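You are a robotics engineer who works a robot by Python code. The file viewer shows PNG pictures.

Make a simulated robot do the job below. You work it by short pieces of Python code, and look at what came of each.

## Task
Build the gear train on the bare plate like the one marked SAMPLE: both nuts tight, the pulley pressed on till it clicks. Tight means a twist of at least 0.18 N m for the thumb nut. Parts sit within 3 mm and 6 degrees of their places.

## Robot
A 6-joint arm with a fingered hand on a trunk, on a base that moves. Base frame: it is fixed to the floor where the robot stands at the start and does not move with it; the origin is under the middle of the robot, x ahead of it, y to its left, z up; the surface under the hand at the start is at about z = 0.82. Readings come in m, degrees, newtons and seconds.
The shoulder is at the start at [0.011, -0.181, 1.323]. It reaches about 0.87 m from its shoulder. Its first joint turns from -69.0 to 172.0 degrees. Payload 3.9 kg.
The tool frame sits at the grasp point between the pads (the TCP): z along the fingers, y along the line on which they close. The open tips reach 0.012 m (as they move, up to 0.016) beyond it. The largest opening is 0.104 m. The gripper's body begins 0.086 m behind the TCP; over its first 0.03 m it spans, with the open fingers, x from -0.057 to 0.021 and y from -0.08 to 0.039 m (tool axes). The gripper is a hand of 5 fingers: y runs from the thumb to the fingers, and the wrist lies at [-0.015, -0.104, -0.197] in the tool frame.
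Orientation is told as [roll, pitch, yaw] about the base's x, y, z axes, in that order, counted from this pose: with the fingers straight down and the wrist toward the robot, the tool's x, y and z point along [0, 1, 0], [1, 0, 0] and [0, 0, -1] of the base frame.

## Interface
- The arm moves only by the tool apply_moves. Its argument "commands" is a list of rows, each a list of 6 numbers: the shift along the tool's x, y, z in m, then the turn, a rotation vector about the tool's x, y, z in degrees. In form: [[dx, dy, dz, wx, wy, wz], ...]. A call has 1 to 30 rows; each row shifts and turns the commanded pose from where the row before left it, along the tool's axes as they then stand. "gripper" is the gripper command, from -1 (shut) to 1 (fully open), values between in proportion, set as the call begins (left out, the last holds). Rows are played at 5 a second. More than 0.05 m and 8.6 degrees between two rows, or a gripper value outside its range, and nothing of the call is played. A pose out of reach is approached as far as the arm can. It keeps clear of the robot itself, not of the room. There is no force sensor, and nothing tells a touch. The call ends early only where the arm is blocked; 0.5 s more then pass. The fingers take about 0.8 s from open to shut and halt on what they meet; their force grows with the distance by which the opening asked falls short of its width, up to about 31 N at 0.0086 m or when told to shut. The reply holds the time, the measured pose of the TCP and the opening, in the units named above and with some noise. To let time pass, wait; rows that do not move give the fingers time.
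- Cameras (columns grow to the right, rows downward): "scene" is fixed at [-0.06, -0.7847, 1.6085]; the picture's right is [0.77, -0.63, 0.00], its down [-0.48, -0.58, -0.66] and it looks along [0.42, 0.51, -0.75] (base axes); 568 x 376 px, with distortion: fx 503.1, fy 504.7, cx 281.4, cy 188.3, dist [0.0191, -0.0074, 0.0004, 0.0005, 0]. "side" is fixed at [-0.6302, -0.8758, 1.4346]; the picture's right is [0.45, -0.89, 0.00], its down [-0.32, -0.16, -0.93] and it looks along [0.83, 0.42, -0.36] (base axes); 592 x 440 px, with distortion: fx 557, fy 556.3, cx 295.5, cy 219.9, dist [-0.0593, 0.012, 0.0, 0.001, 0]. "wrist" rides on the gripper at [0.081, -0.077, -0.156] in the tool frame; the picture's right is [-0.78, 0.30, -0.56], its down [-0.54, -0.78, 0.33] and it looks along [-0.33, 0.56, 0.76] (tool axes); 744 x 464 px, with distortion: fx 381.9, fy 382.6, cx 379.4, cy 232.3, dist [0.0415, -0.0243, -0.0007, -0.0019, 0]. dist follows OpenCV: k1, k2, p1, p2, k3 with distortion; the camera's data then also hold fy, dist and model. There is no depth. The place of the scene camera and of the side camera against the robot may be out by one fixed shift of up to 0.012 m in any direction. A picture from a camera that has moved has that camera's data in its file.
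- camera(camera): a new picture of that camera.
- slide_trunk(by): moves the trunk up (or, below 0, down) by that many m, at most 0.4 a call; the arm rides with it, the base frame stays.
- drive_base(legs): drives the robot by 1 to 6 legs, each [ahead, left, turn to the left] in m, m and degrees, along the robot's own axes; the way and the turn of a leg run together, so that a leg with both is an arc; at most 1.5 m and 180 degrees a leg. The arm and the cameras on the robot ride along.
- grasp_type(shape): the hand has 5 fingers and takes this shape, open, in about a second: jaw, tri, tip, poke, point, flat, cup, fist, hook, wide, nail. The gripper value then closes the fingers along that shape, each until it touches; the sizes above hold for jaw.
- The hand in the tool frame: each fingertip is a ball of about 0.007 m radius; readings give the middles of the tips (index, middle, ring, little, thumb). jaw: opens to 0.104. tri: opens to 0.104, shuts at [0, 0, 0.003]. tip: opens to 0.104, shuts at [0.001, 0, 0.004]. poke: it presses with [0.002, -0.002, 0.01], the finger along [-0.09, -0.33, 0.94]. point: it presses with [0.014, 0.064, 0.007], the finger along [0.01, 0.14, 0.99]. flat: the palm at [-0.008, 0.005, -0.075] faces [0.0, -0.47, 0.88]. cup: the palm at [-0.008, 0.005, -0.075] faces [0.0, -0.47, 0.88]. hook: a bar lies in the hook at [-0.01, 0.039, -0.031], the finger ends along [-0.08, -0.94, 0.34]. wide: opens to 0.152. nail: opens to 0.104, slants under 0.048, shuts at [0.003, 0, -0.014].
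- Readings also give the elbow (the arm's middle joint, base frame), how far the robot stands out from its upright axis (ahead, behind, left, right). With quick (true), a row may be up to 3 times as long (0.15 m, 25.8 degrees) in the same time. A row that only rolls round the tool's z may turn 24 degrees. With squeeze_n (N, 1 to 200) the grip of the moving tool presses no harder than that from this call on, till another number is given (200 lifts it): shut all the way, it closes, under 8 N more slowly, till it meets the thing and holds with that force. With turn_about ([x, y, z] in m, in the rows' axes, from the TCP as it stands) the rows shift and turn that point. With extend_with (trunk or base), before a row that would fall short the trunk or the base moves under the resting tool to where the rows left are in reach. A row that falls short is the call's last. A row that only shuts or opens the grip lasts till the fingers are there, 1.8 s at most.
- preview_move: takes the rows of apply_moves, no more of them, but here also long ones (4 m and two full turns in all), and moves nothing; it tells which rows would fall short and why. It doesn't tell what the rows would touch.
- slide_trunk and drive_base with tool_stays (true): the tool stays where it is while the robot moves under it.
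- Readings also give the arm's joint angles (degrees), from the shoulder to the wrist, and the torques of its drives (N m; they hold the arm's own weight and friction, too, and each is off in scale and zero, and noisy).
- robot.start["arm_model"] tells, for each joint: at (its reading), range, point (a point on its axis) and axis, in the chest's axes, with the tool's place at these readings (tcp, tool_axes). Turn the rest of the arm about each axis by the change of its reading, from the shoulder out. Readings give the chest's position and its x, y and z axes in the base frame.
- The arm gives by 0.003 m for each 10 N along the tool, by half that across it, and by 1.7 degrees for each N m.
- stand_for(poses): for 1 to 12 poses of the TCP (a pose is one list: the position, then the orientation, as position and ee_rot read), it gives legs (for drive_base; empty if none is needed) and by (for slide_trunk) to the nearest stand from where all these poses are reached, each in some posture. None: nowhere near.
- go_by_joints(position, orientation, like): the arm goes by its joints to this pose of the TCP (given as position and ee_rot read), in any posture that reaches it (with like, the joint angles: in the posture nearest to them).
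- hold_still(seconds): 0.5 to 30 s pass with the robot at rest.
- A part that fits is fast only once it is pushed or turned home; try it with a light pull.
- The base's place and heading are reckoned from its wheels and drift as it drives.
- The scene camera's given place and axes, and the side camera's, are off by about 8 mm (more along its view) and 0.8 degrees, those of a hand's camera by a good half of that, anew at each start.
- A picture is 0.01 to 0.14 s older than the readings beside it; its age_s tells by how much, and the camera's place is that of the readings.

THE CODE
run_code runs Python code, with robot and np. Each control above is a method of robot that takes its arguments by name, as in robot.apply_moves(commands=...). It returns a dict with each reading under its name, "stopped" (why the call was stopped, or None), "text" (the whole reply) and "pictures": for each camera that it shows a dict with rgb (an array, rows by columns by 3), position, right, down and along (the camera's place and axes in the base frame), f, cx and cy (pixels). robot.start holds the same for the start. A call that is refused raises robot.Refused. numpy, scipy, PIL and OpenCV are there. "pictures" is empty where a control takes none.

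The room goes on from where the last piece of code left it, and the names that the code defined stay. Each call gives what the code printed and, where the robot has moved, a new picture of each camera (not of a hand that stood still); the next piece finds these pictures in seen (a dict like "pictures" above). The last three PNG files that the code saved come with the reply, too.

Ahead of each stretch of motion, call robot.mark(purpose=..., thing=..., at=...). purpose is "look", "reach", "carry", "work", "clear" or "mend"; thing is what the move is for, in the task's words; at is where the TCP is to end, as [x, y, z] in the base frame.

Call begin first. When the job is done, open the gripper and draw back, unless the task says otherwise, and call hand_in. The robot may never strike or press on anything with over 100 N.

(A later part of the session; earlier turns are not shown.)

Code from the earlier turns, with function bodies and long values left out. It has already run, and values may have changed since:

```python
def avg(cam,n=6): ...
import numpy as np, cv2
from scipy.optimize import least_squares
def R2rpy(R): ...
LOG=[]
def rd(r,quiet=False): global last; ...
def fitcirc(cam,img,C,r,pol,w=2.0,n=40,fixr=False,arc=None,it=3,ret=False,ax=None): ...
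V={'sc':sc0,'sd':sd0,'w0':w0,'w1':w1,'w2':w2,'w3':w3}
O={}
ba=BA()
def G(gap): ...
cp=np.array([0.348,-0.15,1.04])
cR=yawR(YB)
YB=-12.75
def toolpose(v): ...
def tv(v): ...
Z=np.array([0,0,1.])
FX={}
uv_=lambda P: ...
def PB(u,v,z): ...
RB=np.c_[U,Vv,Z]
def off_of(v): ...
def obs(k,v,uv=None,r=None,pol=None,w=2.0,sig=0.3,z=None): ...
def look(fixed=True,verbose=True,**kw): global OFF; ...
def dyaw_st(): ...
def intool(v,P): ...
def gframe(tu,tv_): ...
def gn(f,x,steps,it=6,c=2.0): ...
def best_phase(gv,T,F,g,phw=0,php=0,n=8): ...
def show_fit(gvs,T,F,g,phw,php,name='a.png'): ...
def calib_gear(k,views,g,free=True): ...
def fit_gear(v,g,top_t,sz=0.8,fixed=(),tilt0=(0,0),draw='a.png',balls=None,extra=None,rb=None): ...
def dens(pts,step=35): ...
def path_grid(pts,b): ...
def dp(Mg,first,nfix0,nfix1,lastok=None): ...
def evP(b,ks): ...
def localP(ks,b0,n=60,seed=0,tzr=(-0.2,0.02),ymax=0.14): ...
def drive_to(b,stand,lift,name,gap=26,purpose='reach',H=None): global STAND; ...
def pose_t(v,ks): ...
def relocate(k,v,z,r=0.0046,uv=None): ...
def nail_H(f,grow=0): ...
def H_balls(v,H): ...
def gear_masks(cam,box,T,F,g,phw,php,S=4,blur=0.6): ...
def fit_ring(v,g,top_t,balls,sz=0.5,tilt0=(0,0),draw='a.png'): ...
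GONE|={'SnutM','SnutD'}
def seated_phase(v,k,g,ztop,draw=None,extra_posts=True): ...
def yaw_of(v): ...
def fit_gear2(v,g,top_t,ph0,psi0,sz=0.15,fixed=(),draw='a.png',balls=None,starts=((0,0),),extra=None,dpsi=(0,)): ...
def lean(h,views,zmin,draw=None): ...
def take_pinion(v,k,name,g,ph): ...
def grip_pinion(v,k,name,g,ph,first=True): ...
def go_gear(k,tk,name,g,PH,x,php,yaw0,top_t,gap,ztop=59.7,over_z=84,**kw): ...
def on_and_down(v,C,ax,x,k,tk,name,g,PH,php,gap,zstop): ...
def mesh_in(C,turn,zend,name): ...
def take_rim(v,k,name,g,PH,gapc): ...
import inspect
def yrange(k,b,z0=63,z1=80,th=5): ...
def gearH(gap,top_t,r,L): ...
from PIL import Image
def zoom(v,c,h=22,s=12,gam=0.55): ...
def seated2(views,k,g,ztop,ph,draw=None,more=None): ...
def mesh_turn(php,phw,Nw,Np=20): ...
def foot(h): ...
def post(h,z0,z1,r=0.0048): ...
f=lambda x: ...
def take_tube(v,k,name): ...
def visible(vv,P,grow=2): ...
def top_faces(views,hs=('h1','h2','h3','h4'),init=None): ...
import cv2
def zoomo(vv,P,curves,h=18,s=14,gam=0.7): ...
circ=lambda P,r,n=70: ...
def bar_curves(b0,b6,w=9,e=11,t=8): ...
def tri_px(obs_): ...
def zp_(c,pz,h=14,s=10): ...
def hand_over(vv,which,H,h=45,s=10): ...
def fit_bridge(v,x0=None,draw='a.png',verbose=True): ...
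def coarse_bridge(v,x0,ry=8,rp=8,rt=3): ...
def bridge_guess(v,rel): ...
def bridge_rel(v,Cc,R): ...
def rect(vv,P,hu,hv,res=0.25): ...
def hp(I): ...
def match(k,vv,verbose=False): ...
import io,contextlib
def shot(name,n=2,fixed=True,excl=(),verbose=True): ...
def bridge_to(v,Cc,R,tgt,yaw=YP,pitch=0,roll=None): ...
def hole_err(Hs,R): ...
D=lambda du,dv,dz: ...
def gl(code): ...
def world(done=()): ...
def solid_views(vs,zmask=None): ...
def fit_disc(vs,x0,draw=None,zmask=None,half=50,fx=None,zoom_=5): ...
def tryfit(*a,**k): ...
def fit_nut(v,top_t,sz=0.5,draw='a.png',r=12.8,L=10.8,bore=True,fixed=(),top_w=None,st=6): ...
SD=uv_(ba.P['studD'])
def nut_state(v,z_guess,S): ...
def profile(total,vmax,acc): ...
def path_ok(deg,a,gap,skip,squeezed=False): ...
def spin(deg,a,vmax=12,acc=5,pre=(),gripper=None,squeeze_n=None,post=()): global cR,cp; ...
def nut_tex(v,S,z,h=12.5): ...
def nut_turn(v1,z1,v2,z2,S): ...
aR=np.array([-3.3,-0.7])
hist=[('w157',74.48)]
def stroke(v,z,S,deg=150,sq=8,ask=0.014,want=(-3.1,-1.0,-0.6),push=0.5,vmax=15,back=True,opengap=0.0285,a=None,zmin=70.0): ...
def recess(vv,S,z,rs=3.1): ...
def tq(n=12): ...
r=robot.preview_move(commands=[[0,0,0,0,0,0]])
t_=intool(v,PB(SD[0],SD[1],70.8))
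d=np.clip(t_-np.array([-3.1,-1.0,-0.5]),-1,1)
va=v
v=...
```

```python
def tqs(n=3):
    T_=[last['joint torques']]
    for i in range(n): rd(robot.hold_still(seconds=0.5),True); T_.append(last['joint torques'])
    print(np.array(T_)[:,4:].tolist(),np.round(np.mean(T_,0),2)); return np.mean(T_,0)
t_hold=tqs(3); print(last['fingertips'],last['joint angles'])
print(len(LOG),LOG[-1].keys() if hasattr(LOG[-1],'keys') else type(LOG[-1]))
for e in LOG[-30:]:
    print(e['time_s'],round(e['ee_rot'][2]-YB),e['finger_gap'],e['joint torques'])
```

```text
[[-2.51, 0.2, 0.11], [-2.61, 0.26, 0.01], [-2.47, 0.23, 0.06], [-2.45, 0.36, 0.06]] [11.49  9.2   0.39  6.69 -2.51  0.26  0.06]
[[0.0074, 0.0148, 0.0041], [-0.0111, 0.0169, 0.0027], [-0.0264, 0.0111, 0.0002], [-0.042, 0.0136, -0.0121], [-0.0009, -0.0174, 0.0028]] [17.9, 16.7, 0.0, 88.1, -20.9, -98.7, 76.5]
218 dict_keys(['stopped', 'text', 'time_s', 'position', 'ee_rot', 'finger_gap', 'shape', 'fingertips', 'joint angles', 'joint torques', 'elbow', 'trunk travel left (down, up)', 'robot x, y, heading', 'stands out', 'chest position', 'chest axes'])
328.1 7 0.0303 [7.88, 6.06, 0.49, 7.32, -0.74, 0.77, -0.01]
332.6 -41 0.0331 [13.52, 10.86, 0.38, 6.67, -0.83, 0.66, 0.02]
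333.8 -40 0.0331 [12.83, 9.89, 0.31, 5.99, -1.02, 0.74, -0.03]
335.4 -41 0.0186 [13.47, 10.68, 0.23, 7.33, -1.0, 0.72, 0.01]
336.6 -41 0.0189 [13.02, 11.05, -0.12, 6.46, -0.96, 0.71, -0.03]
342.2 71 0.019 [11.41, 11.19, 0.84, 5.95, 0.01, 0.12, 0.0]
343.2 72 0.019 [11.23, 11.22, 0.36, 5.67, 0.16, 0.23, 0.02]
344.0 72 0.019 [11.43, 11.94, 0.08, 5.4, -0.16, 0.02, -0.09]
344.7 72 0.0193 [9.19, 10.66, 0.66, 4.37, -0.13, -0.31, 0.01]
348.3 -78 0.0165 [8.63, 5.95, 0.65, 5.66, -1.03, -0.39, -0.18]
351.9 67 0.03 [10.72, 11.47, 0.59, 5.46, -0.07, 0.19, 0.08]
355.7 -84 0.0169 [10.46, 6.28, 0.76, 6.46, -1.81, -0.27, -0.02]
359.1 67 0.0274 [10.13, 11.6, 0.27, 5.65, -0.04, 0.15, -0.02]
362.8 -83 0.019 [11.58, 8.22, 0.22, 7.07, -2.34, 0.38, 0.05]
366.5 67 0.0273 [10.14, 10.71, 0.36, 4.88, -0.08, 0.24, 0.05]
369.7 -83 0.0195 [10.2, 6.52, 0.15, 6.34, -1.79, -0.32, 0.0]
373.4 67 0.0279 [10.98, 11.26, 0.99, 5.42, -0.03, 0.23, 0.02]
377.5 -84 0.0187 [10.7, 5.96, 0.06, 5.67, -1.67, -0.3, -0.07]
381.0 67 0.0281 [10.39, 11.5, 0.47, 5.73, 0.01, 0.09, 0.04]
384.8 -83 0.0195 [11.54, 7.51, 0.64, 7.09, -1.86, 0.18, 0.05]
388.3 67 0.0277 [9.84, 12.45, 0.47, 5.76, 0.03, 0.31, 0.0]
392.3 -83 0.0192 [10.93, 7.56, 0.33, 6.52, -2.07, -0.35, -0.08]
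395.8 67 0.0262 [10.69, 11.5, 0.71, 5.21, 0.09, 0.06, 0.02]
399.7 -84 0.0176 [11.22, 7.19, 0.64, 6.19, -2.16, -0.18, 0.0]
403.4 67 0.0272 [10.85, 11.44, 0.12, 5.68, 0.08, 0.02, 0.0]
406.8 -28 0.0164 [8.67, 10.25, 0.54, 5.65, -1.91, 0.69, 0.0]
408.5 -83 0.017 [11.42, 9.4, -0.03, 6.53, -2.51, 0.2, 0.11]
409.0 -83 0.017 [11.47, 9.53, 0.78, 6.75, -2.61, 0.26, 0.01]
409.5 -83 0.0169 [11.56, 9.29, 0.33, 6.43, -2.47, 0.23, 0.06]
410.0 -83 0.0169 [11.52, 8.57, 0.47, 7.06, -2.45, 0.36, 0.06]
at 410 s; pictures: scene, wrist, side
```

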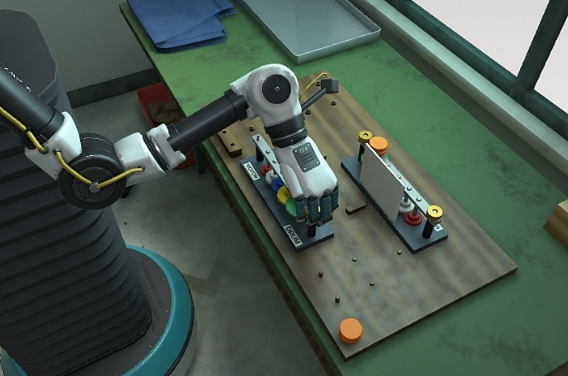

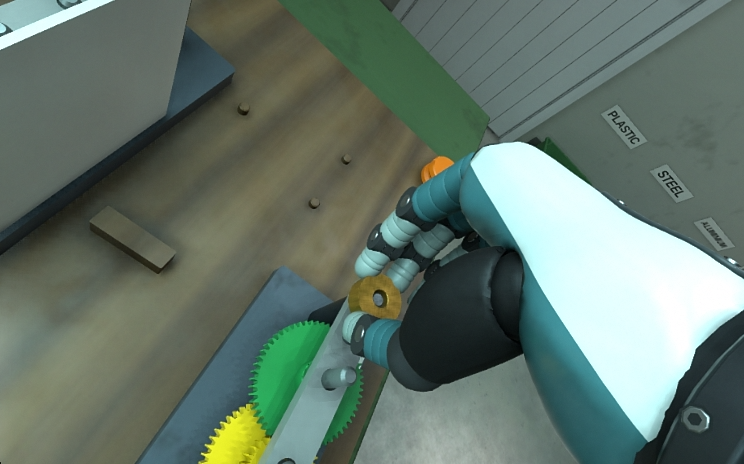

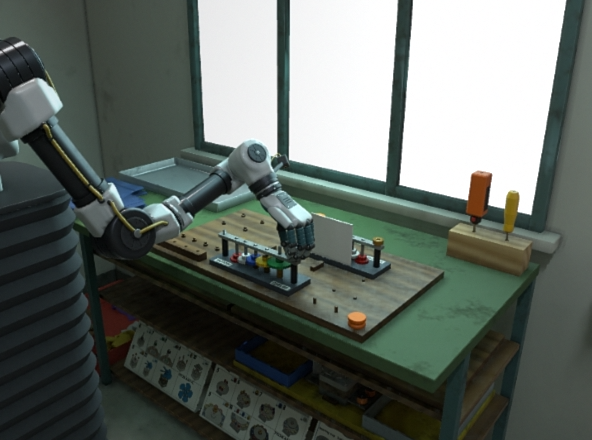

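```python
robot.mark(purpose='work',thing='thumb nut',at=[float(t) for t in cp])
spin(-130,aR,vmax=21,acc=7,pre=[(0,0,0),(0,0,0)],gripper=G(0.0285)); print(last['joint torques'])
v=look(fixed=False,verbose=False); z=nut_state(v,70.3,SD); print(recess(v,SD,70.3)); hist.append((v,z)); vs_=[v]
t_=intool(v,PB(SD[0],SD[1],70.2)); d=np.clip(t_-np.array([-3.1,-0.8,-0.3]),-1,1); d[:2]*=0.6; d[2]=min(d[2],uv_(toolpose(v)[0])[2]-69.8); print(d)
spin(50,aR,vmax=10,acc=5,pre=[tuple(d),(0,0,0),(0,0,0)],gripper=G(0.010),squeeze_n=22); print(last['fingertips'],last['joint torques'])
v=look(fixed=False,verbose=False); nut_state(v,70.2,SD); print(recess(v,SD,70.2)); vs_.append(v)
Image.fromarray(np.hstack([zoom(vv,(378,298),48,8,0.7) for vv in vs_])).save('a.png')
```

```text
t 413.8 rows 11 yaw 46.5 yaw err -0.10 err [-1.  -0.2 -1.1] gap 0.0286 tq [-0.31, 0.52, -0.03]
[8.75, 12.44, 0.46, 4.62, -0.31, 0.52, -0.03]
w168 tool [ 0.3567 -0.3847  0.922 ] [-0.4599  0.1042 34.1898] read [0.3514, -0.3868, 0.9213] [-0.4, 0.1, 33.8]
off [ 4.3  1.9 -0.4] features 8
w168 bore px [378.65 298.03] r 4.64 rms 0.12 z 70.26 miss 0.14 px in tool [-2.5 -0.7 -0.7] tool z 69.70 lag -0.41
(2.36, 97)
[ 0.36  0.06 -0.4 ]
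t 416.8 rows 9 yaw -3.2 yaw err 0.10 err [-2.9 -0.3 -0.8] gap 0.0177 tq [-1.85, 1.43, 0.0]
[[0.005, 0.0157, 0.0036], [-0.0108, 0.0171, 0.0035], [-0.0274, 0.0114, 0.0003], [-0.0432, 0.0143, -0.0128], [0.001, -0.0158, 0.0029]] [9.85, 12.17, 0.9, 5.91, -1.85, 1.43, 0.0]
w169 tool [ 0.3578 -0.3844  0.9211] [ -0.0704   0.0114 -15.5557] read [0.3522, -0.3867, 0.922] [-0.2, -0.2, -16.0]
off [ 2.7  2.  -1.7] features 4
w169 bore px [380.1 295.9] r 4.49 rms 0.24 z 69.70 miss 0.27 px in tool [-2.7  0.4 -1.1] tool z 68.80 lag -1.70
(2.04, 67)
at 417 s; pictures: scene, wrist, side, a.png
```

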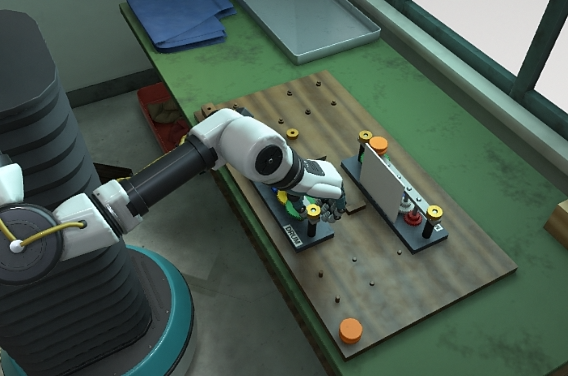

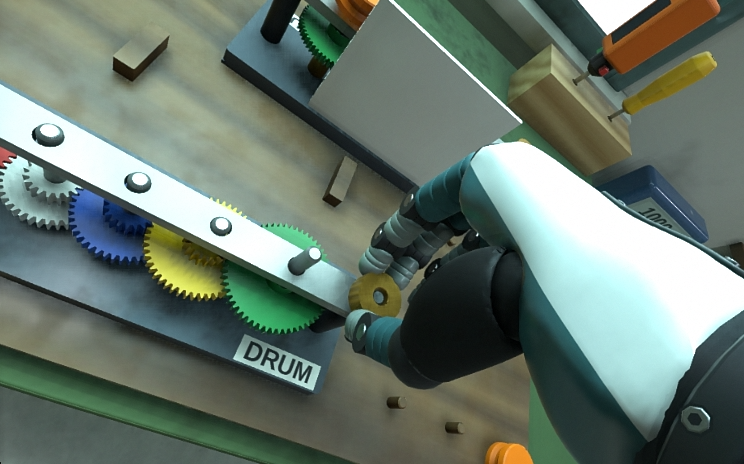

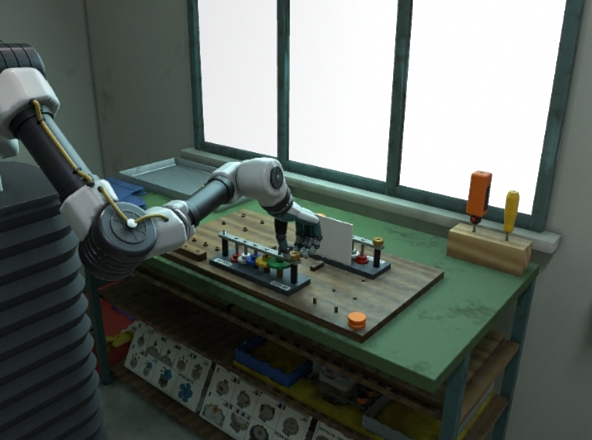

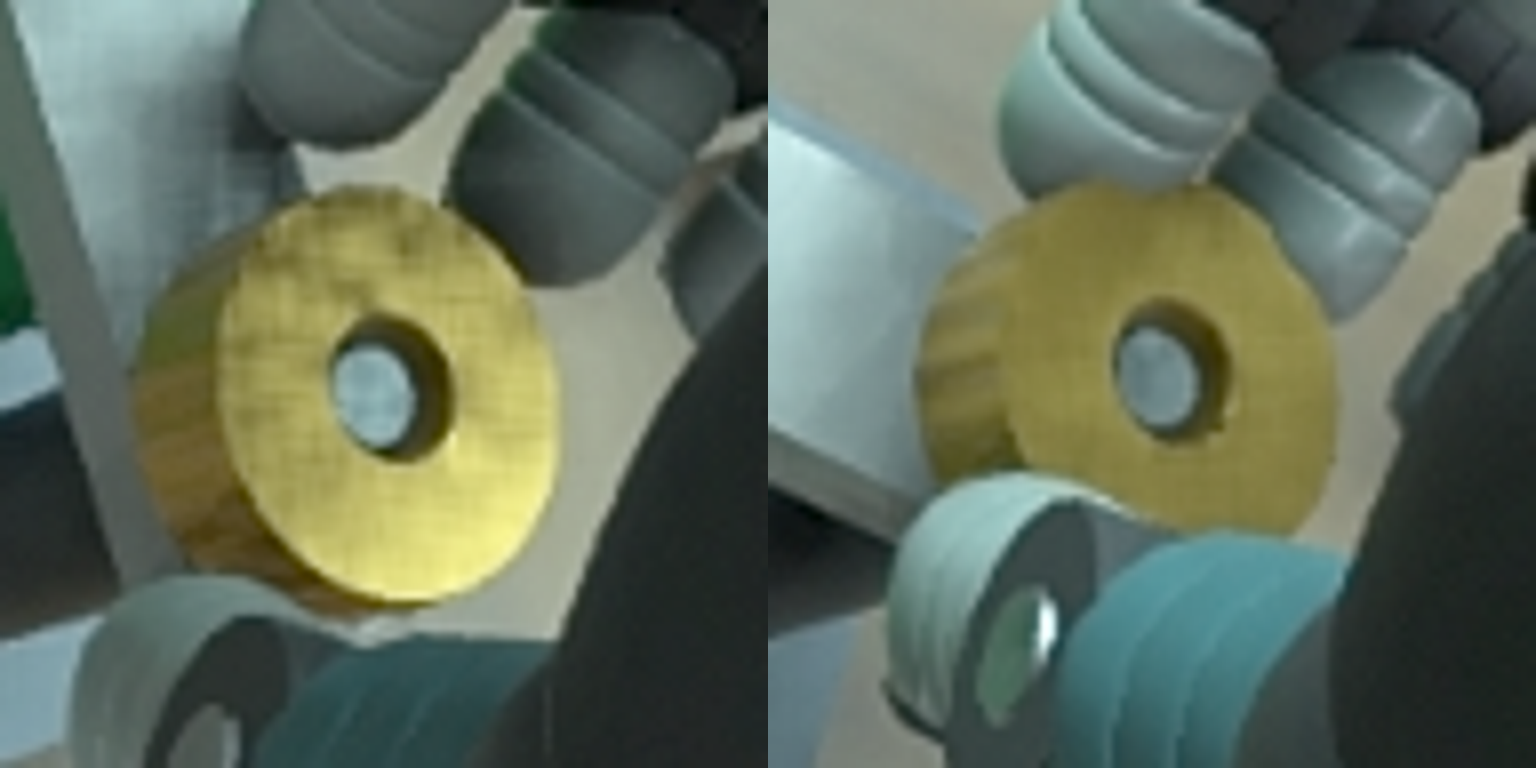

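```python
vs_=[v]
for k,dg in enumerate((42,40)):
    spin(dg,aR,vmax=9,acc=5,pre=[(0.2,0.5,-0.7)] if k==0 else []); print(last['fingertips'],last['joint torques'])
    v=look(fixed=False,verbose=False); nut_state(v,70,SD); print(recess(v,SD,70)); vs_.append(v)
    if last['joint torques'][6]>0.25: break
Image.fromarray(np.hstack([zoom(vv,(378,298),44,6,0.7) for vv in vs_])).save('a.png')
```

```text
t 418.7 rows 7 yaw -45.6 yaw err -0.30 err [-3.1  0.8 -2. ] gap 0.0176 tq [-2.42, 0.8, -0.01]
[[0.0047, 0.0144, 0.0034], [-0.0108, 0.0171, 0.0035], [-0.0274, 0.0114, 0.0003], [-0.0432, 0.0143, -0.0128], [0.001, -0.0158, 0.0029]] [10.4, 10.47, -0.05, 6.47, -2.42, 0.8, -0.01]
w170 tool [ 0.3597 -0.3853  0.9212] [  0.278   -0.0128 -58.0086] read [0.3541, -0.3874, 0.9215] [0.2, 0.0, -58.4]
off [ 2.5  2.9 -2.3] features 3
w170 bore px [379.85 296.38] r 4.47 rms 0.31 z 69.36 miss 0.09 px in tool [-2.8  0.4 -0.7] tool z 68.90 lag -2.33
(1.8, 67)
t 420.2 rows 6 yaw -85.5 yaw err -0.10 err [-2.5  0.6 -2. ] gap 0.0166 tq [-2.68, 0.14, 0.14]
[[0.0078, 0.0153, 0.0038], [-0.0107, 0.0156, 0.0029], [-0.0274, 0.0114, 0.0003], [-0.0432, 0.0143, -0.0128], [0.001, -0.0158, 0.0029]] [12.83, 9.44, 0.39, 7.72, -2.68, 0.14, 0.14]
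w171 tool [ 0.3602 -0.3872  0.9215] [  0.4018   0.2492 -97.8201] read [0.3547, -0.3899, 0.9215] [0.4, 0.2, -98.2]
off [ 3.   3.3 -2. ] features 2
w171 bore px [378.9  296.51] r 4.46 rms 0.19 z 69.18 miss 0.11 px in tool [-2.6  0.4 -0.1] tool z 69.20 lag -2.03
(1.54, 96)
at 420 s; pictures: scene, wrist, side, a.png
```

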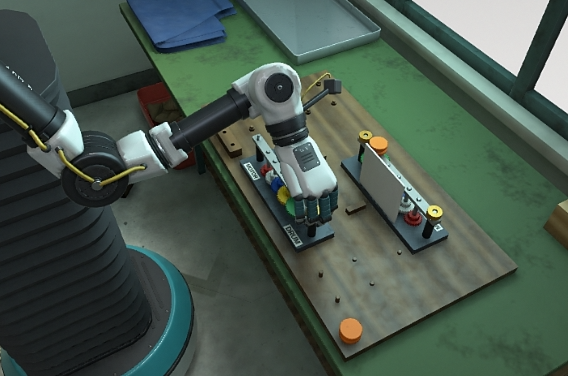

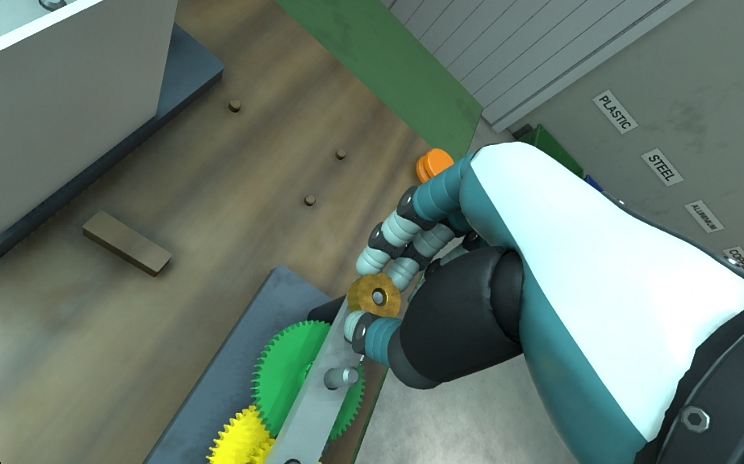

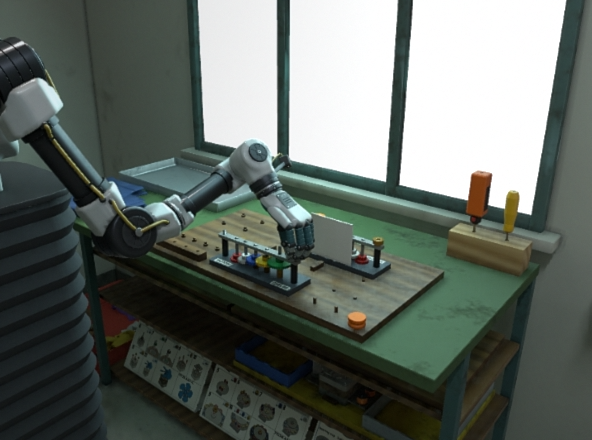

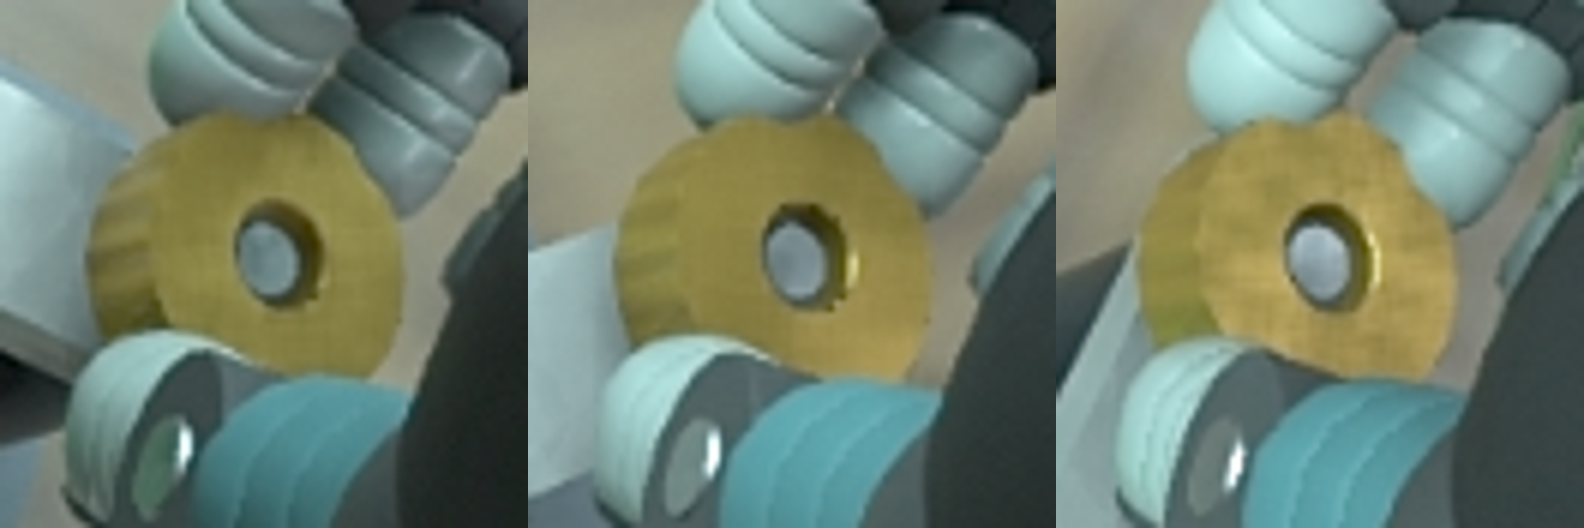

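```python
def tighten(back,parts,S,a,sq=22,zt=70.6,zn=69.8,ask=0.010):
    global v
    robot.mark(purpose='work',thing='thumb nut',at=[float(t) for t in cp])
    spin(-back,a,vmax=21,acc=7,pre=[(0,0,0),(0,0,0)],gripper=G(0.0285)); print(last['joint torques'])
    v=look(fixed=False,verbose=False); z=nut_state(v,zn,S); print('recess',recess(v,S,zn)); hist.append((v,z)); vs_=[v]
    t_=intool(v,PB(S[0],S[1],zn)); d=np.clip(t_-np.array([-2.8,-0.3,0]),-1,1)*0.6; d[2]=np.clip(uv_(toolpose(v)[0])[2]-zt,-1.5,1.5); print(d)
    for k,dg in enumerate(parts):
        if k==0: spin(dg,a,vmax=10,acc=5,pre=[tuple(d),(0,0,0),(0,0,0.7)],gripper=G(ask),squeeze_n=sq)
        else: spin(dg,a,vmax=10,acc=5)
        print(last['fingertips'],last['joint torques'])
        v=look(fixed=False,verbose=False); nut_state(v,zn,S); print('recess',recess(v,S,zn)); vs_.append(v)
        if last['joint torques'][6]>0.25: break
    Image.fromarray(np.hstack([zoom(vv,(378,298),44,6,0.7) for vv in vs_])).save('a.png')
tighten(130,(50,50),SD,aR)
```

```text
t 423.4 rows 11 yaw 44.8 yaw err 0.10 err [-1.4 -1.1 -0.7] gap 0.028 tq [-0.17, 0.43, -0.04]
[8.96, 11.86, 0.82, 4.66, -0.17, 0.43, -0.04]
w172 tool [ 0.3574 -0.3846  0.9225] [-0.2537 -0.1143 32.2936] read [0.3515, -0.3873, 0.9228] [-0.4, -0.1, 32.0]
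off [ 4.5  1.6 -0.9] features 6
w172 bore px [376.92 299.42] r 4.65 rms 0.12 z 69.88 miss 0.10 px in tool [-2.3 -1.3  0.3] tool z 70.30 lag -0.93
recess (2.0, 110)
[ 0.3 -0.6 -0.3]
t 426.3 rows 9 yaw -5.4 yaw err -0.00 err [-2.3  0.1  1. ] gap 0.0146 tq [-1.83, 1.26, 0.08]
[[0.0068, 0.0144, 0.0036], [-0.0112, 0.0153, 0.0052], [-0.0266, 0.0096, 0.0008], [-0.0417, 0.0119, -0.0116], [-0.001, -0.017, 0.0028]] [9.87, 12.11, -0.35, 5.44, -1.83, 1.26, 0.08]
w173 tool [ 0.3583 -0.3847  0.9225] [ -0.0645  -0.0078 -17.7632] read [0.3527, -0.3864, 0.9241] [-0.1, -0.2, -18.1]
off [ 3.3  1.8 -0.6] features 4
w173 bore px [377.59 297.49] r 4.44 rms 0.25 z 69.24 miss 0.21 px in tool [-2.7  0.   0.9] tool z 70.20 lag -0.58
recess (1.46, 64)
t 428.0 rows 6 yaw -55.2 yaw err 0.20 err [-0.3  0.9 -0.3] gap 0.0154 tq [-2.42, -0.27, -0.05]
[[0.0052, 0.011, 0.0027], [-0.0116, 0.0165, 0.0033], [-0.0266, 0.0096, 0.0008], [-0.0417, 0.0119, -0.0116], [0.0091, -0.0104, 0.0018]] [9.49, 10.17, 0.56, 6.62, -2.42, -0.27, -0.05]
w174 tool [ 0.3626 -0.3859  0.9218] [  0.5991  -0.4662 -67.5206] read [0.3564, -0.3879, 0.9228] [0.5, -0.4, -67.9]
off [ 5.9  2.9 -1.3] features 3
w174 bore px [382.27 301.6 ] r 4.47 rms 0.20 z 69.18 miss 0.48 px in tool [-5.2 -0.7  0.1] tool z 69.50 lag -1.32
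recess (1.44, 69)
at 428 s; pictures: scene, wrist, side, a.png
```

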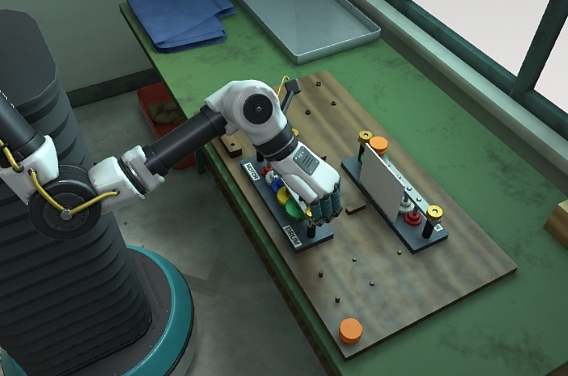

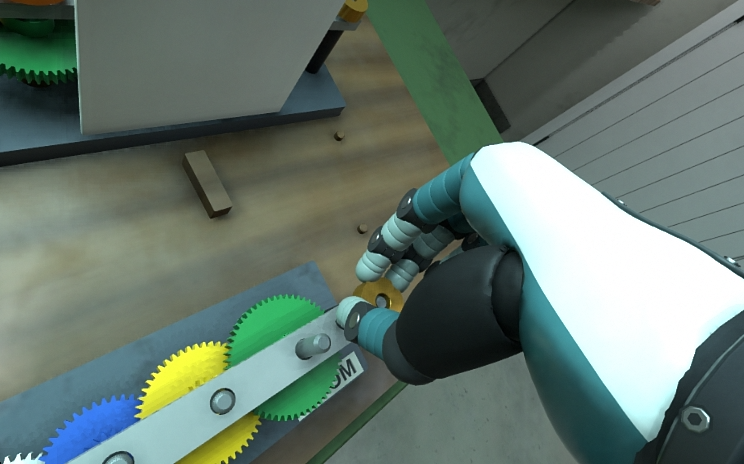

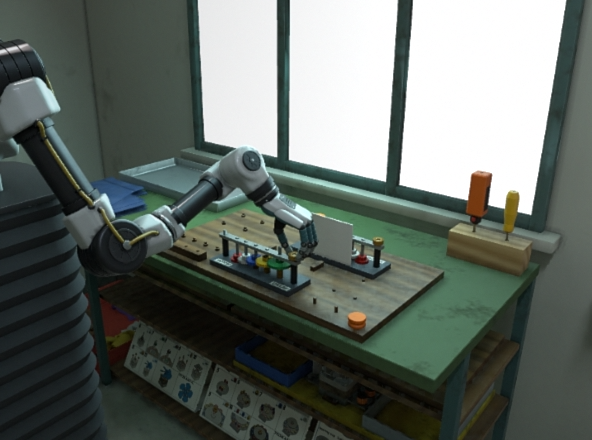

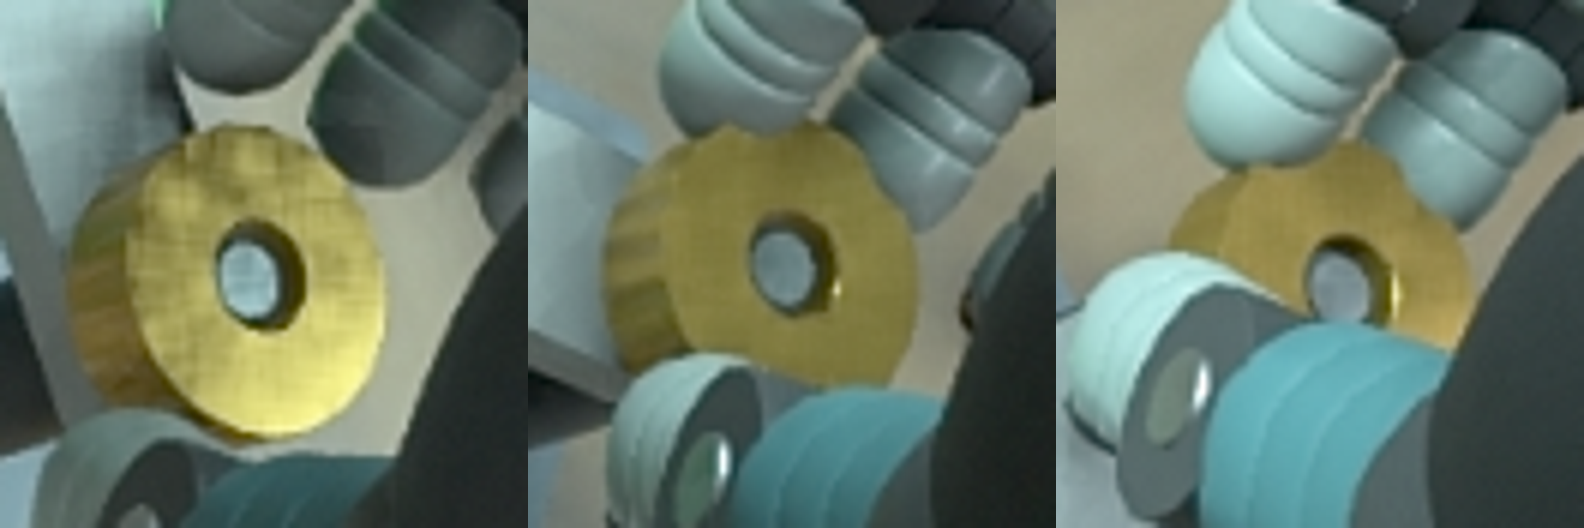

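```python
robot.mark(purpose='work',thing='thumb nut',at=[float(t) for t in cp])
spin(-98,aR,vmax=21,acc=7,pre=[(0,0,0),(0,0,0),(0,0,0)],gripper=G(0.0285)); print(last['joint torques'],last['fingertips'])
v=look(fixed=False,verbose=False); z=nut_state(v,69.6,SD); print('recess',recess(v,SD,69.6)); hist.append((v,z))
Image.fromarray(np.hstack([zoom(vv,(378,298),44,8,0.7) for vv in ('w172',v)])).save('a.png')
# bridge height from its edges
def bridge_top(vv,vs=(-20,-50)):
    cam=ba.cam(vv); g=V[vv]['rgb'].astype(float).mean(2); out=[]
    return out
for vv in ('w169','w173'):
    for k,h in (('h2',0),('h3',0),('h4',0)):
        P=foot(k)+0.06*Z; o=fitcirc(ba.cam(vv),V[vv],P,0.00265,-1,w=2,n=32); print(vv,k,o and uv_(o[4]),end=' ')
    print()
```

```text
t 431.1 rows 10 yaw 42.5 yaw err -0.20 err [-1.8 -0.8 -0.9] gap 0.0275 tq [-0.13, 0.63, 0.08]
[9.47, 12.84, 0.37, 5.45, -0.13, 0.63, 0.08] [[0.0053, 0.0212, 0.004], [-0.0108, 0.0206, 0.0044], [-0.0268, 0.0215, -0.0004], [-0.0419, 0.0223, -0.0121], [-0.0006, -0.0246, 0.0029]]
w175 tool [ 0.3593 -0.3843  0.924 ] [-0.4743 -0.0391 30.1737] read [0.3505, -0.387, 0.9222] [-0.5, 0.0, 29.7]
off [7.  1.9 0.9] features 6
w175 bore px [371.41 303.88] r 4.67 rms 0.11 z 68.14 miss 0.84 px in tool [-1.6 -3.   3.5] tool z 71.70 lag 0.94
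recess (1.64, 115)
w169 h2 [-0.4 66.4 60. ] w169 h3 [-0.4 34.5 60. ] w169 h4 [-0.7  0.2 60. ] 
w173 h2 [-0.5 66.7 60. ] w173 h3 [-0.4 34.7 60. ] w173 h4 [-0.7  0.2 60. ]
at 431 s; pictures: scene, wrist, side, a.png
```

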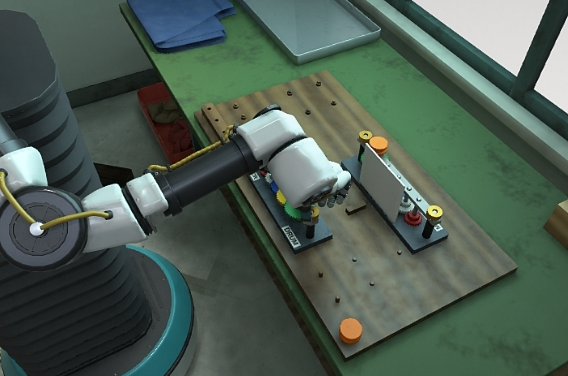

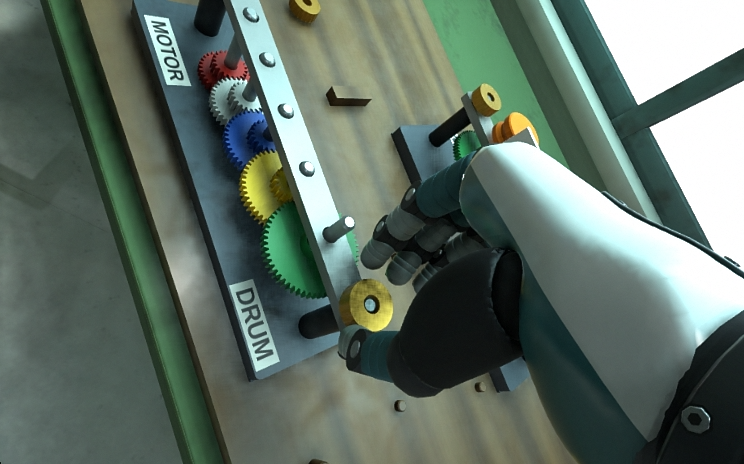

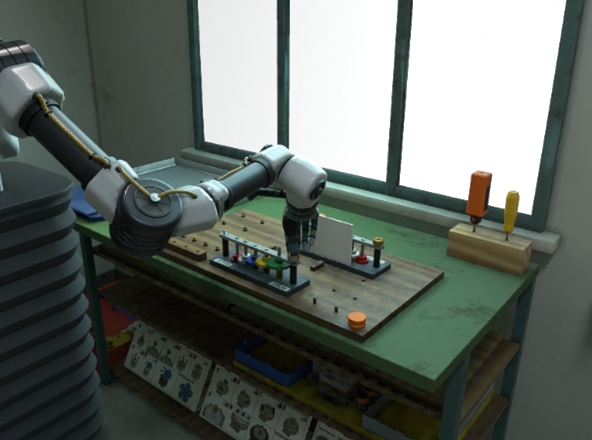

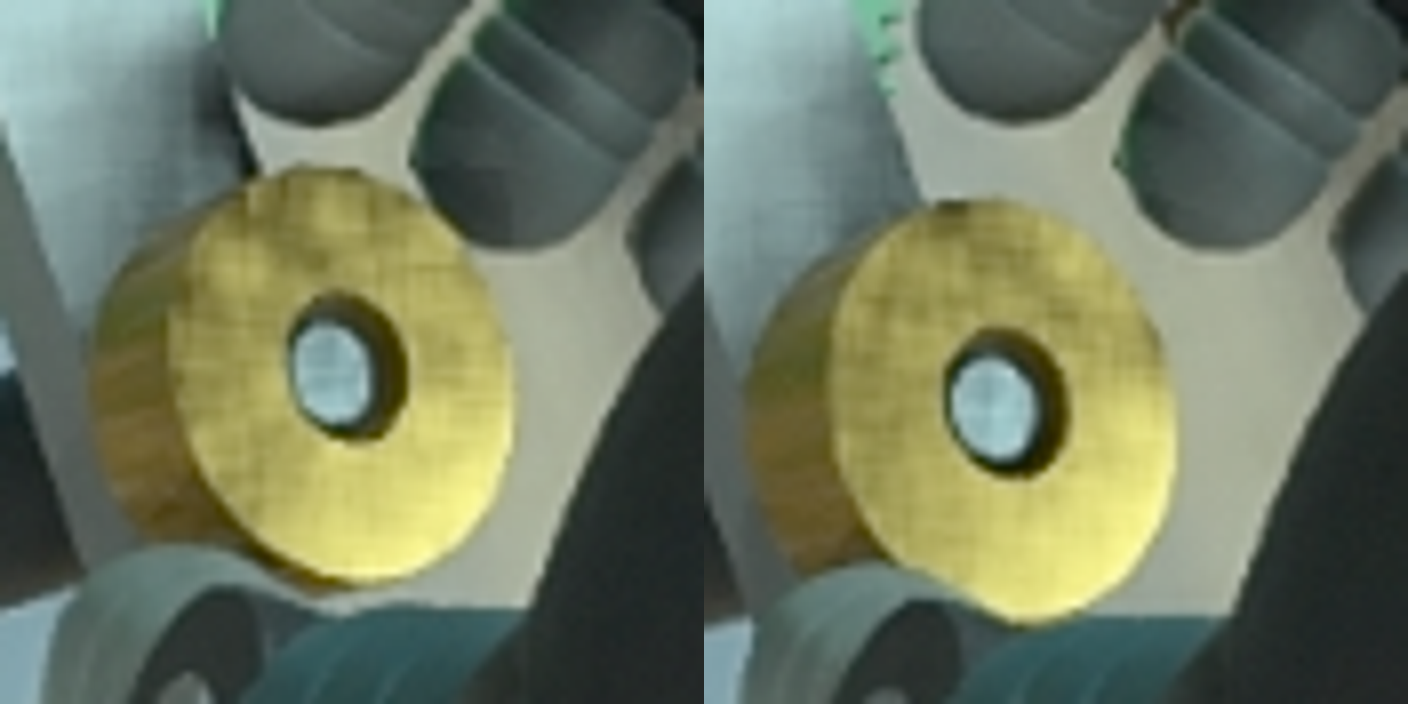

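```python
FX[v]=(avg('scene',3),avg('side',3))
a=FX['w152'][0]; b_=FX[v][0]
Image.fromarray(np.hstack([zoom(a,(285,205),62,6,0.7),zoom(b_,(285,205),62,6,0.7)])).save('a.png')
print([(k,np.round(O[(k,vv)]-ba.cam(v).proj(ba.P[k]),2)) for k,vv in O if vv==v])
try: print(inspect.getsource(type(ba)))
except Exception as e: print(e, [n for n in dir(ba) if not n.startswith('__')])
def shift(a,b,c,h=9):
    g=lambda im:cv2.resize(im['rgb'].astype(np.float32).mean(2),None,fx=5,fy=5,interpolation=cv2.INTER_CUBIC)
    A1,B1=g(a),g(b); x,y=int(c[0]*5),int(c[1]*5); H5=h*5
    r=cv2.matchTemplate(B1[y-H5-25:y+H5+25,x-H5-25:x+H5+25],A1[y-H5:y+H5,x-H5:x+H5],cv2.TM_CCOEFF_NORMED); i,j=np.unravel_index(r.argmax(),r.shape); return np.array([j-25,i-25])/5,r.max()
cs=ba.cam('sc')
for nm,P in (('DRUM',PB(-31,-66,0)),('MOTOR',PB(-31,114,0)),('pulley',ba.P['pul']),('SnutM',ba.P['SnutM']),('rack',ba.P['r1']),('nutA',ba.P['nutA'])):
    c=cs.proj(P); s,q=shift(FX['w143'][0],b_,c); print(nm,s,round(float(q),2),np.round(RB.T@(cs.onz(c+s,P[2])-P)*1e3,1))
```

```text
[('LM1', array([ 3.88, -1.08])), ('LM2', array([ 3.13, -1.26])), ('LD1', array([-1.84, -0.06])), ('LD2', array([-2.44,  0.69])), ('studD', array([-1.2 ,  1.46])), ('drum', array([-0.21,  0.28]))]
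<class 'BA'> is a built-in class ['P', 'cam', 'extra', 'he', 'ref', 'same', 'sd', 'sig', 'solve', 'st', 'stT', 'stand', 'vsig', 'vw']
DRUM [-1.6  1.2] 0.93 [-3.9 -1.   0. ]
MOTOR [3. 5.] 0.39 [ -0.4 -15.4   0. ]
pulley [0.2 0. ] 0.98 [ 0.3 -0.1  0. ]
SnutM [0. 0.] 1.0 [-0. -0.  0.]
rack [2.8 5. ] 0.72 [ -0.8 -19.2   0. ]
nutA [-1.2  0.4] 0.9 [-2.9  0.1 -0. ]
at 431 s; pictures: a.png
```

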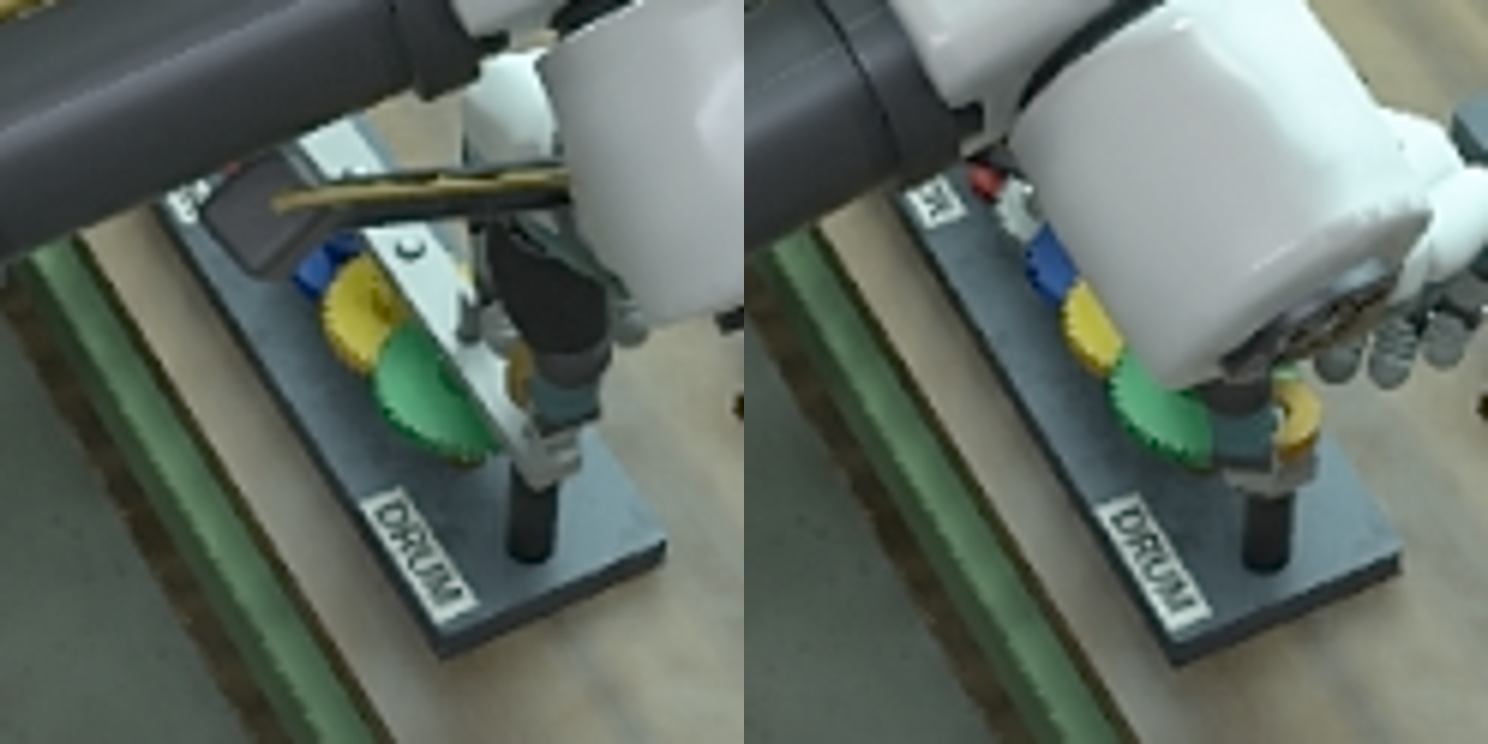

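```python
def quiet_solve():
    with contextlib.redirect_stdout(io.StringIO()): ba.solve(0)
PLATE=('LM1','LM2','LD1','LD2','studD','studM','drum')
saved={k:O.pop((k,v)) for k in PLATE if (k,v) in O}
O.pop(('drum','w174'),None)
quiet_solve()
cam=ba.cam(v); print({k:np.round(cam.proj(ba.P[k])) for k in ('nutA','SnutD','pg7','pg8')})
obs('nutA',v,w=4); obs('pg7',v,w=4); obs('pg8',v,w=4)
o=fitcirc(cam,V[v],ba.P['SnutD'],0.013,2,w=4,n=32); print(o and (o[0],o[1],o[2],cam.proj(ba.P['SnutD'])))
quiet_solve(); tv(v); print(off_of(v)[0]*1e3); cam=ba.cam(v)
pp=[]
for k,p in saved.items():
    q=cam.onz(p,ba.P[k][2]); pp.append((uv_(ba.P[k])[:2],(RB.T@(q-ba.P[k]))[:2]*1e3)); print(k,pp[-1])
f_=lambda y:np.concatenate([np.array([y[0]-np.radians(y[2])*p[1],y[1]+np.radians(y[2])*p[0]])-d for p,d in pp]); ym=least_squares(f_,[0,0,0]).x; print('plate moved (at h4)',ym,f_(ym))
```

```text
{'nutA': array([306.,   1.]), 'SnutD': array([491.,  96.]), 'pg7': array([402., 405.]), 'pg8': array([432., 486.])}
nutA w175 [306.68   1.02] d [0.18 0.4 ] r 4.36 rms 0.19 s 66 [ 98.  179.1  -1.1]
pg7 w175 [401.84 405.28] d [-0.1  0. ] r 2.88 rms 0.41 s 27 [  46.4 -155.6   -9.3]
pg8 w175 [433.25 485.69] d [ 1.04 -0.22] r 4.20 rms 0.63 s 1 [  47.9 -210.9   -9.8]
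(array([490.4605,  96.3265]), np.float64(0.012659710667639833), 0.11431596424862736, array([490.7417,  96.4311]))
w175 tool [ 0.3569 -0.3849  0.9225] [-0.441  -0.0487 30.1605] read [0.3505, -0.387, 0.9222] [-0.5, 0.0, 29.7]
[ 4.5971  1.2778 -0.5423]
LM1 (array([-30.9, 128. ]), array([-0.1655, -1.0972]))
LM2 (array([-30.9,  99.9]), array([-0.6167, -1.0643]))
LD1 (array([-31.3, -52.4]), array([-3.737 , -0.8532]))
LD2 (array([-31.3, -80.4]), array([-4.1804, -0.855 ]))
studD (array([  0.7, -79.1]), array([-4.2748, -1.4925]))
drum (array([  0.4, -38.1]), array([-3.5042, -1.5958]))
plate moved (at h4) [-2.6733 -1.5678 -1.1379] [ 0.0343  0.1431 -0.0726  0.1102  0.023  -0.093  -0.0896 -0.0912  0.0306 -0.0892  0.0743  0.0201]
at 431 s; pictures: none, as the robot has not moved
```

```python
for k in ('nutA','pg7','pg8'): O.pop((k,v),None)
STATIC=['nutA','SnutM','SnutD','r1','r2','r3','r4','pg6','pg7','pg8']
GONE.update(STATIC)
def to_plate(P,ym):
    q=(RB.T@(P-PB(0,0,0)))*1e3; th=-np.radians(ym[2]); q2=q[:2]-ym[:2]; return PB(np.cos(th)*q2[0]-np.sin(th)*q2[1],np.sin(th)*q2[0]+np.cos(th)*q2[1],q[2])
xP=fit_disc(['w134','w132','w129','w128'],[-35,-270.6,3.6,18.4,17.8],'a.png',zmask=lambda Lq:(Lq[:,2]<0.003)|(Lq[:,2]>0.015),fx={3:(18.4,0.1),2:(3.6,1)})
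PULW=PB(*xP[:3]); NUTAW=ba.P['nutA'].copy()
ba.P['nutA2']=to_plate(NUTAW,ym); ba.P['pul2']=to_plate(PULW,ym); print(uv_(ba.P['nutA2']),uv_(ba.P['pul2']))
ba.st['s7']=ba.st['s6'].copy(); STAND='s7'; ba.stand[v]='s7'
for k,p in saved.items():
    if k!='studD': O[(k,v)]=p
GONE.add('studD')
quiet_solve(); quiet_solve(); s=ba.st['s7']-ba.st['s6']; print(np.round(s[:3]*1e3,1),np.round(np.degrees(s[3:]),2)); tv(v)
print([(k,np.round(O[(k,vv)]-ba.cam(v).proj(ba.P[k]),2)) for k,vv in O if vv==v]); OFF=off_of(v)[0]; print(OFF*1e3, dyaw_st())
z=nut_state(v,69.6,SD); print(recess(v,SD,69.6))
```

```text
[ -35.78 -270.88    4.71   18.36   16.23] [0.06 0.1  0.11 0.04 0.04] 0.62
[ 97.1 183.1  -1.1] [ -27.8 -269.9    4.9]
[1.4 1.6 0.2] [-0.    0.01  1.11]
w175 tool [ 0.3612 -0.3843  0.9228] [-0.4607 -0.0278 31.2768] read [0.3505, -0.387, 0.9222] [-0.5, 0.0, 29.7]
[('LM1', array([-0.06,  0.01])), ('LM2', array([0.1 , 0.01])), ('LD1', array([-0.13, -0.02])), ('LD2', array([ 0.06, -0.01])), ('drum', array([0.01, 0.02]))]
[ 8.8696  1.9238 -0.2478] 1.4569448972692627
w175 bore px [371.42 303.88] r 4.64 rms 0.12 z 69.56 miss 0.18 px in tool [-0.6 -4.7  0.8] tool z 70.60 lag -0.25
(1.66, 116)
at 431 s; pictures: a.png
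```

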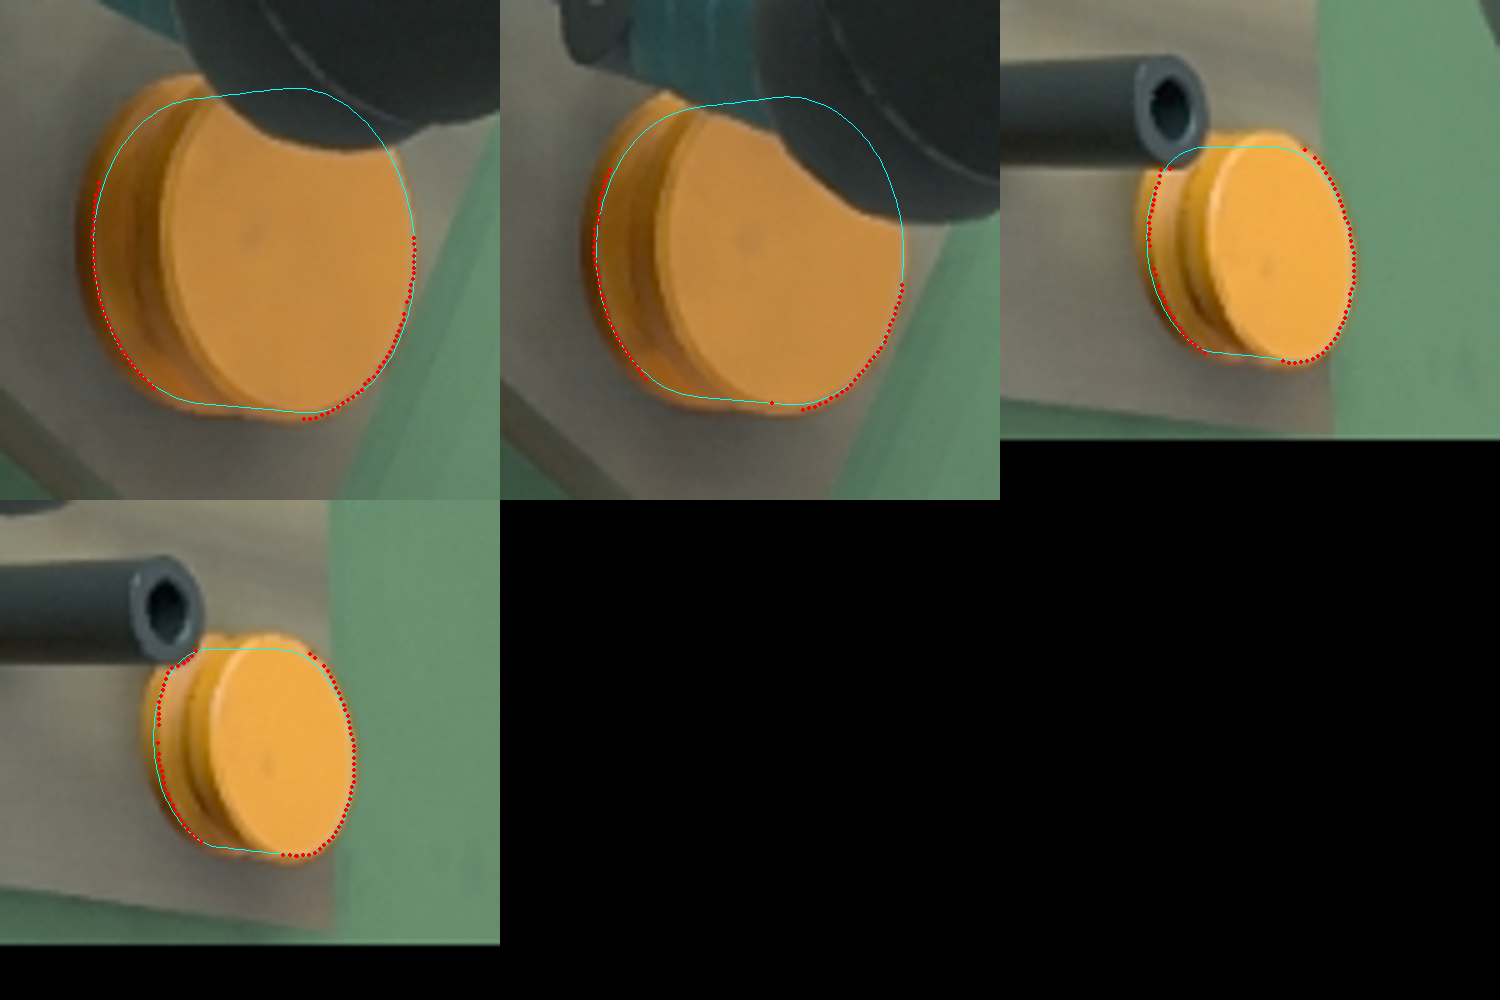

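```python
aT=np.array([-1.9,-0.8])
def regrip_turn(parts,S,a,sq=16,zt=70.0,zn=69.5,ask=0.012,want=(-1.5,-0.4)):
    global v
    vs_=[v]; t_=intool(v,PB(S[0],S[1],zn)); d=np.r_[(t_[:2]-np.array(want))*0.85,np.clip(uv_(toolpose(v)[0])[2]-zt,-1.5,1.5)]; print(t_,d)
    robot.mark(purpose='work',thing='thumb nut',at=[float(t) for t in cp])
    for k,dg in enumerate(parts):
        if k==0:
            if np.linalg.norm(d[:2])>2: spin(0,a,pre=[tuple(d)]); d=np.zeros(3)
            spin(dg,a,vmax=9,acc=4,pre=[tuple(d),(0,0,0),(0,0,0.4)],gripper=G(ask),squeeze_n=sq)
        else: spin(dg,a,vmax=9,acc=4)
        print(last['fingertips'],last['joint torques'])
        v=look(fixed=False,verbose=False); nut_state(v,zn,S); print('recess',recess(v,S,zn)); vs_.append(v)
        if last['joint torques'][6]>0.25 or abs(last['fingertips'][4][0])>0.003: break
    Image.fromarray(np.hstack([zoom(vv,(378,298),44,6,0.7) for vv in vs_[-3:]])).save('a.png')
regrip_turn((40,35),SD,aT)
```

```text
[-0.6 -4.7  0.9] [ 0.765 -3.655  0.6  ]
t 431.8 rows 1 yaw 42.5 yaw err -0.10 err [-1.6  0.1 -0.3] gap 0.028 tq [-0.23, 0.45, 0.0]
t 434.5 rows 9 yaw 3.1 yaw err 0.40 err [-1.8  1.2 -2.5] gap 0.0162 tq [-2.14, 1.32, 0.08]
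[[0.0069, 0.0127, 0.0027], [-0.0119, 0.0159, 0.0041], [-0.0268, 0.0114, 0.0002], [-0.0422, 0.0132, -0.0115], [-0.0076, -0.0173, 0.0014]] [8.98, 12.93, 0.1, 3.48, -2.14, 1.32, 0.08]
w176 tool [ 0.358  -0.3835  0.9215] [ 0.0323 -0.1869 -8.2006] read [0.3483, -0.3865, 0.9196] [-0.1, -0.2, -9.7]
off [ 7.9  4.2 -0.6] features 3
w176 bore px [380.8  298.05] r 4.56 rms 0.23 z 69.50 miss 0.13 px in tool [-3.8  0.  -0.4] tool z 69.20 lag -0.58
recess (1.7, 80)
at 434 s; pictures: scene, wrist, side, a.png
```

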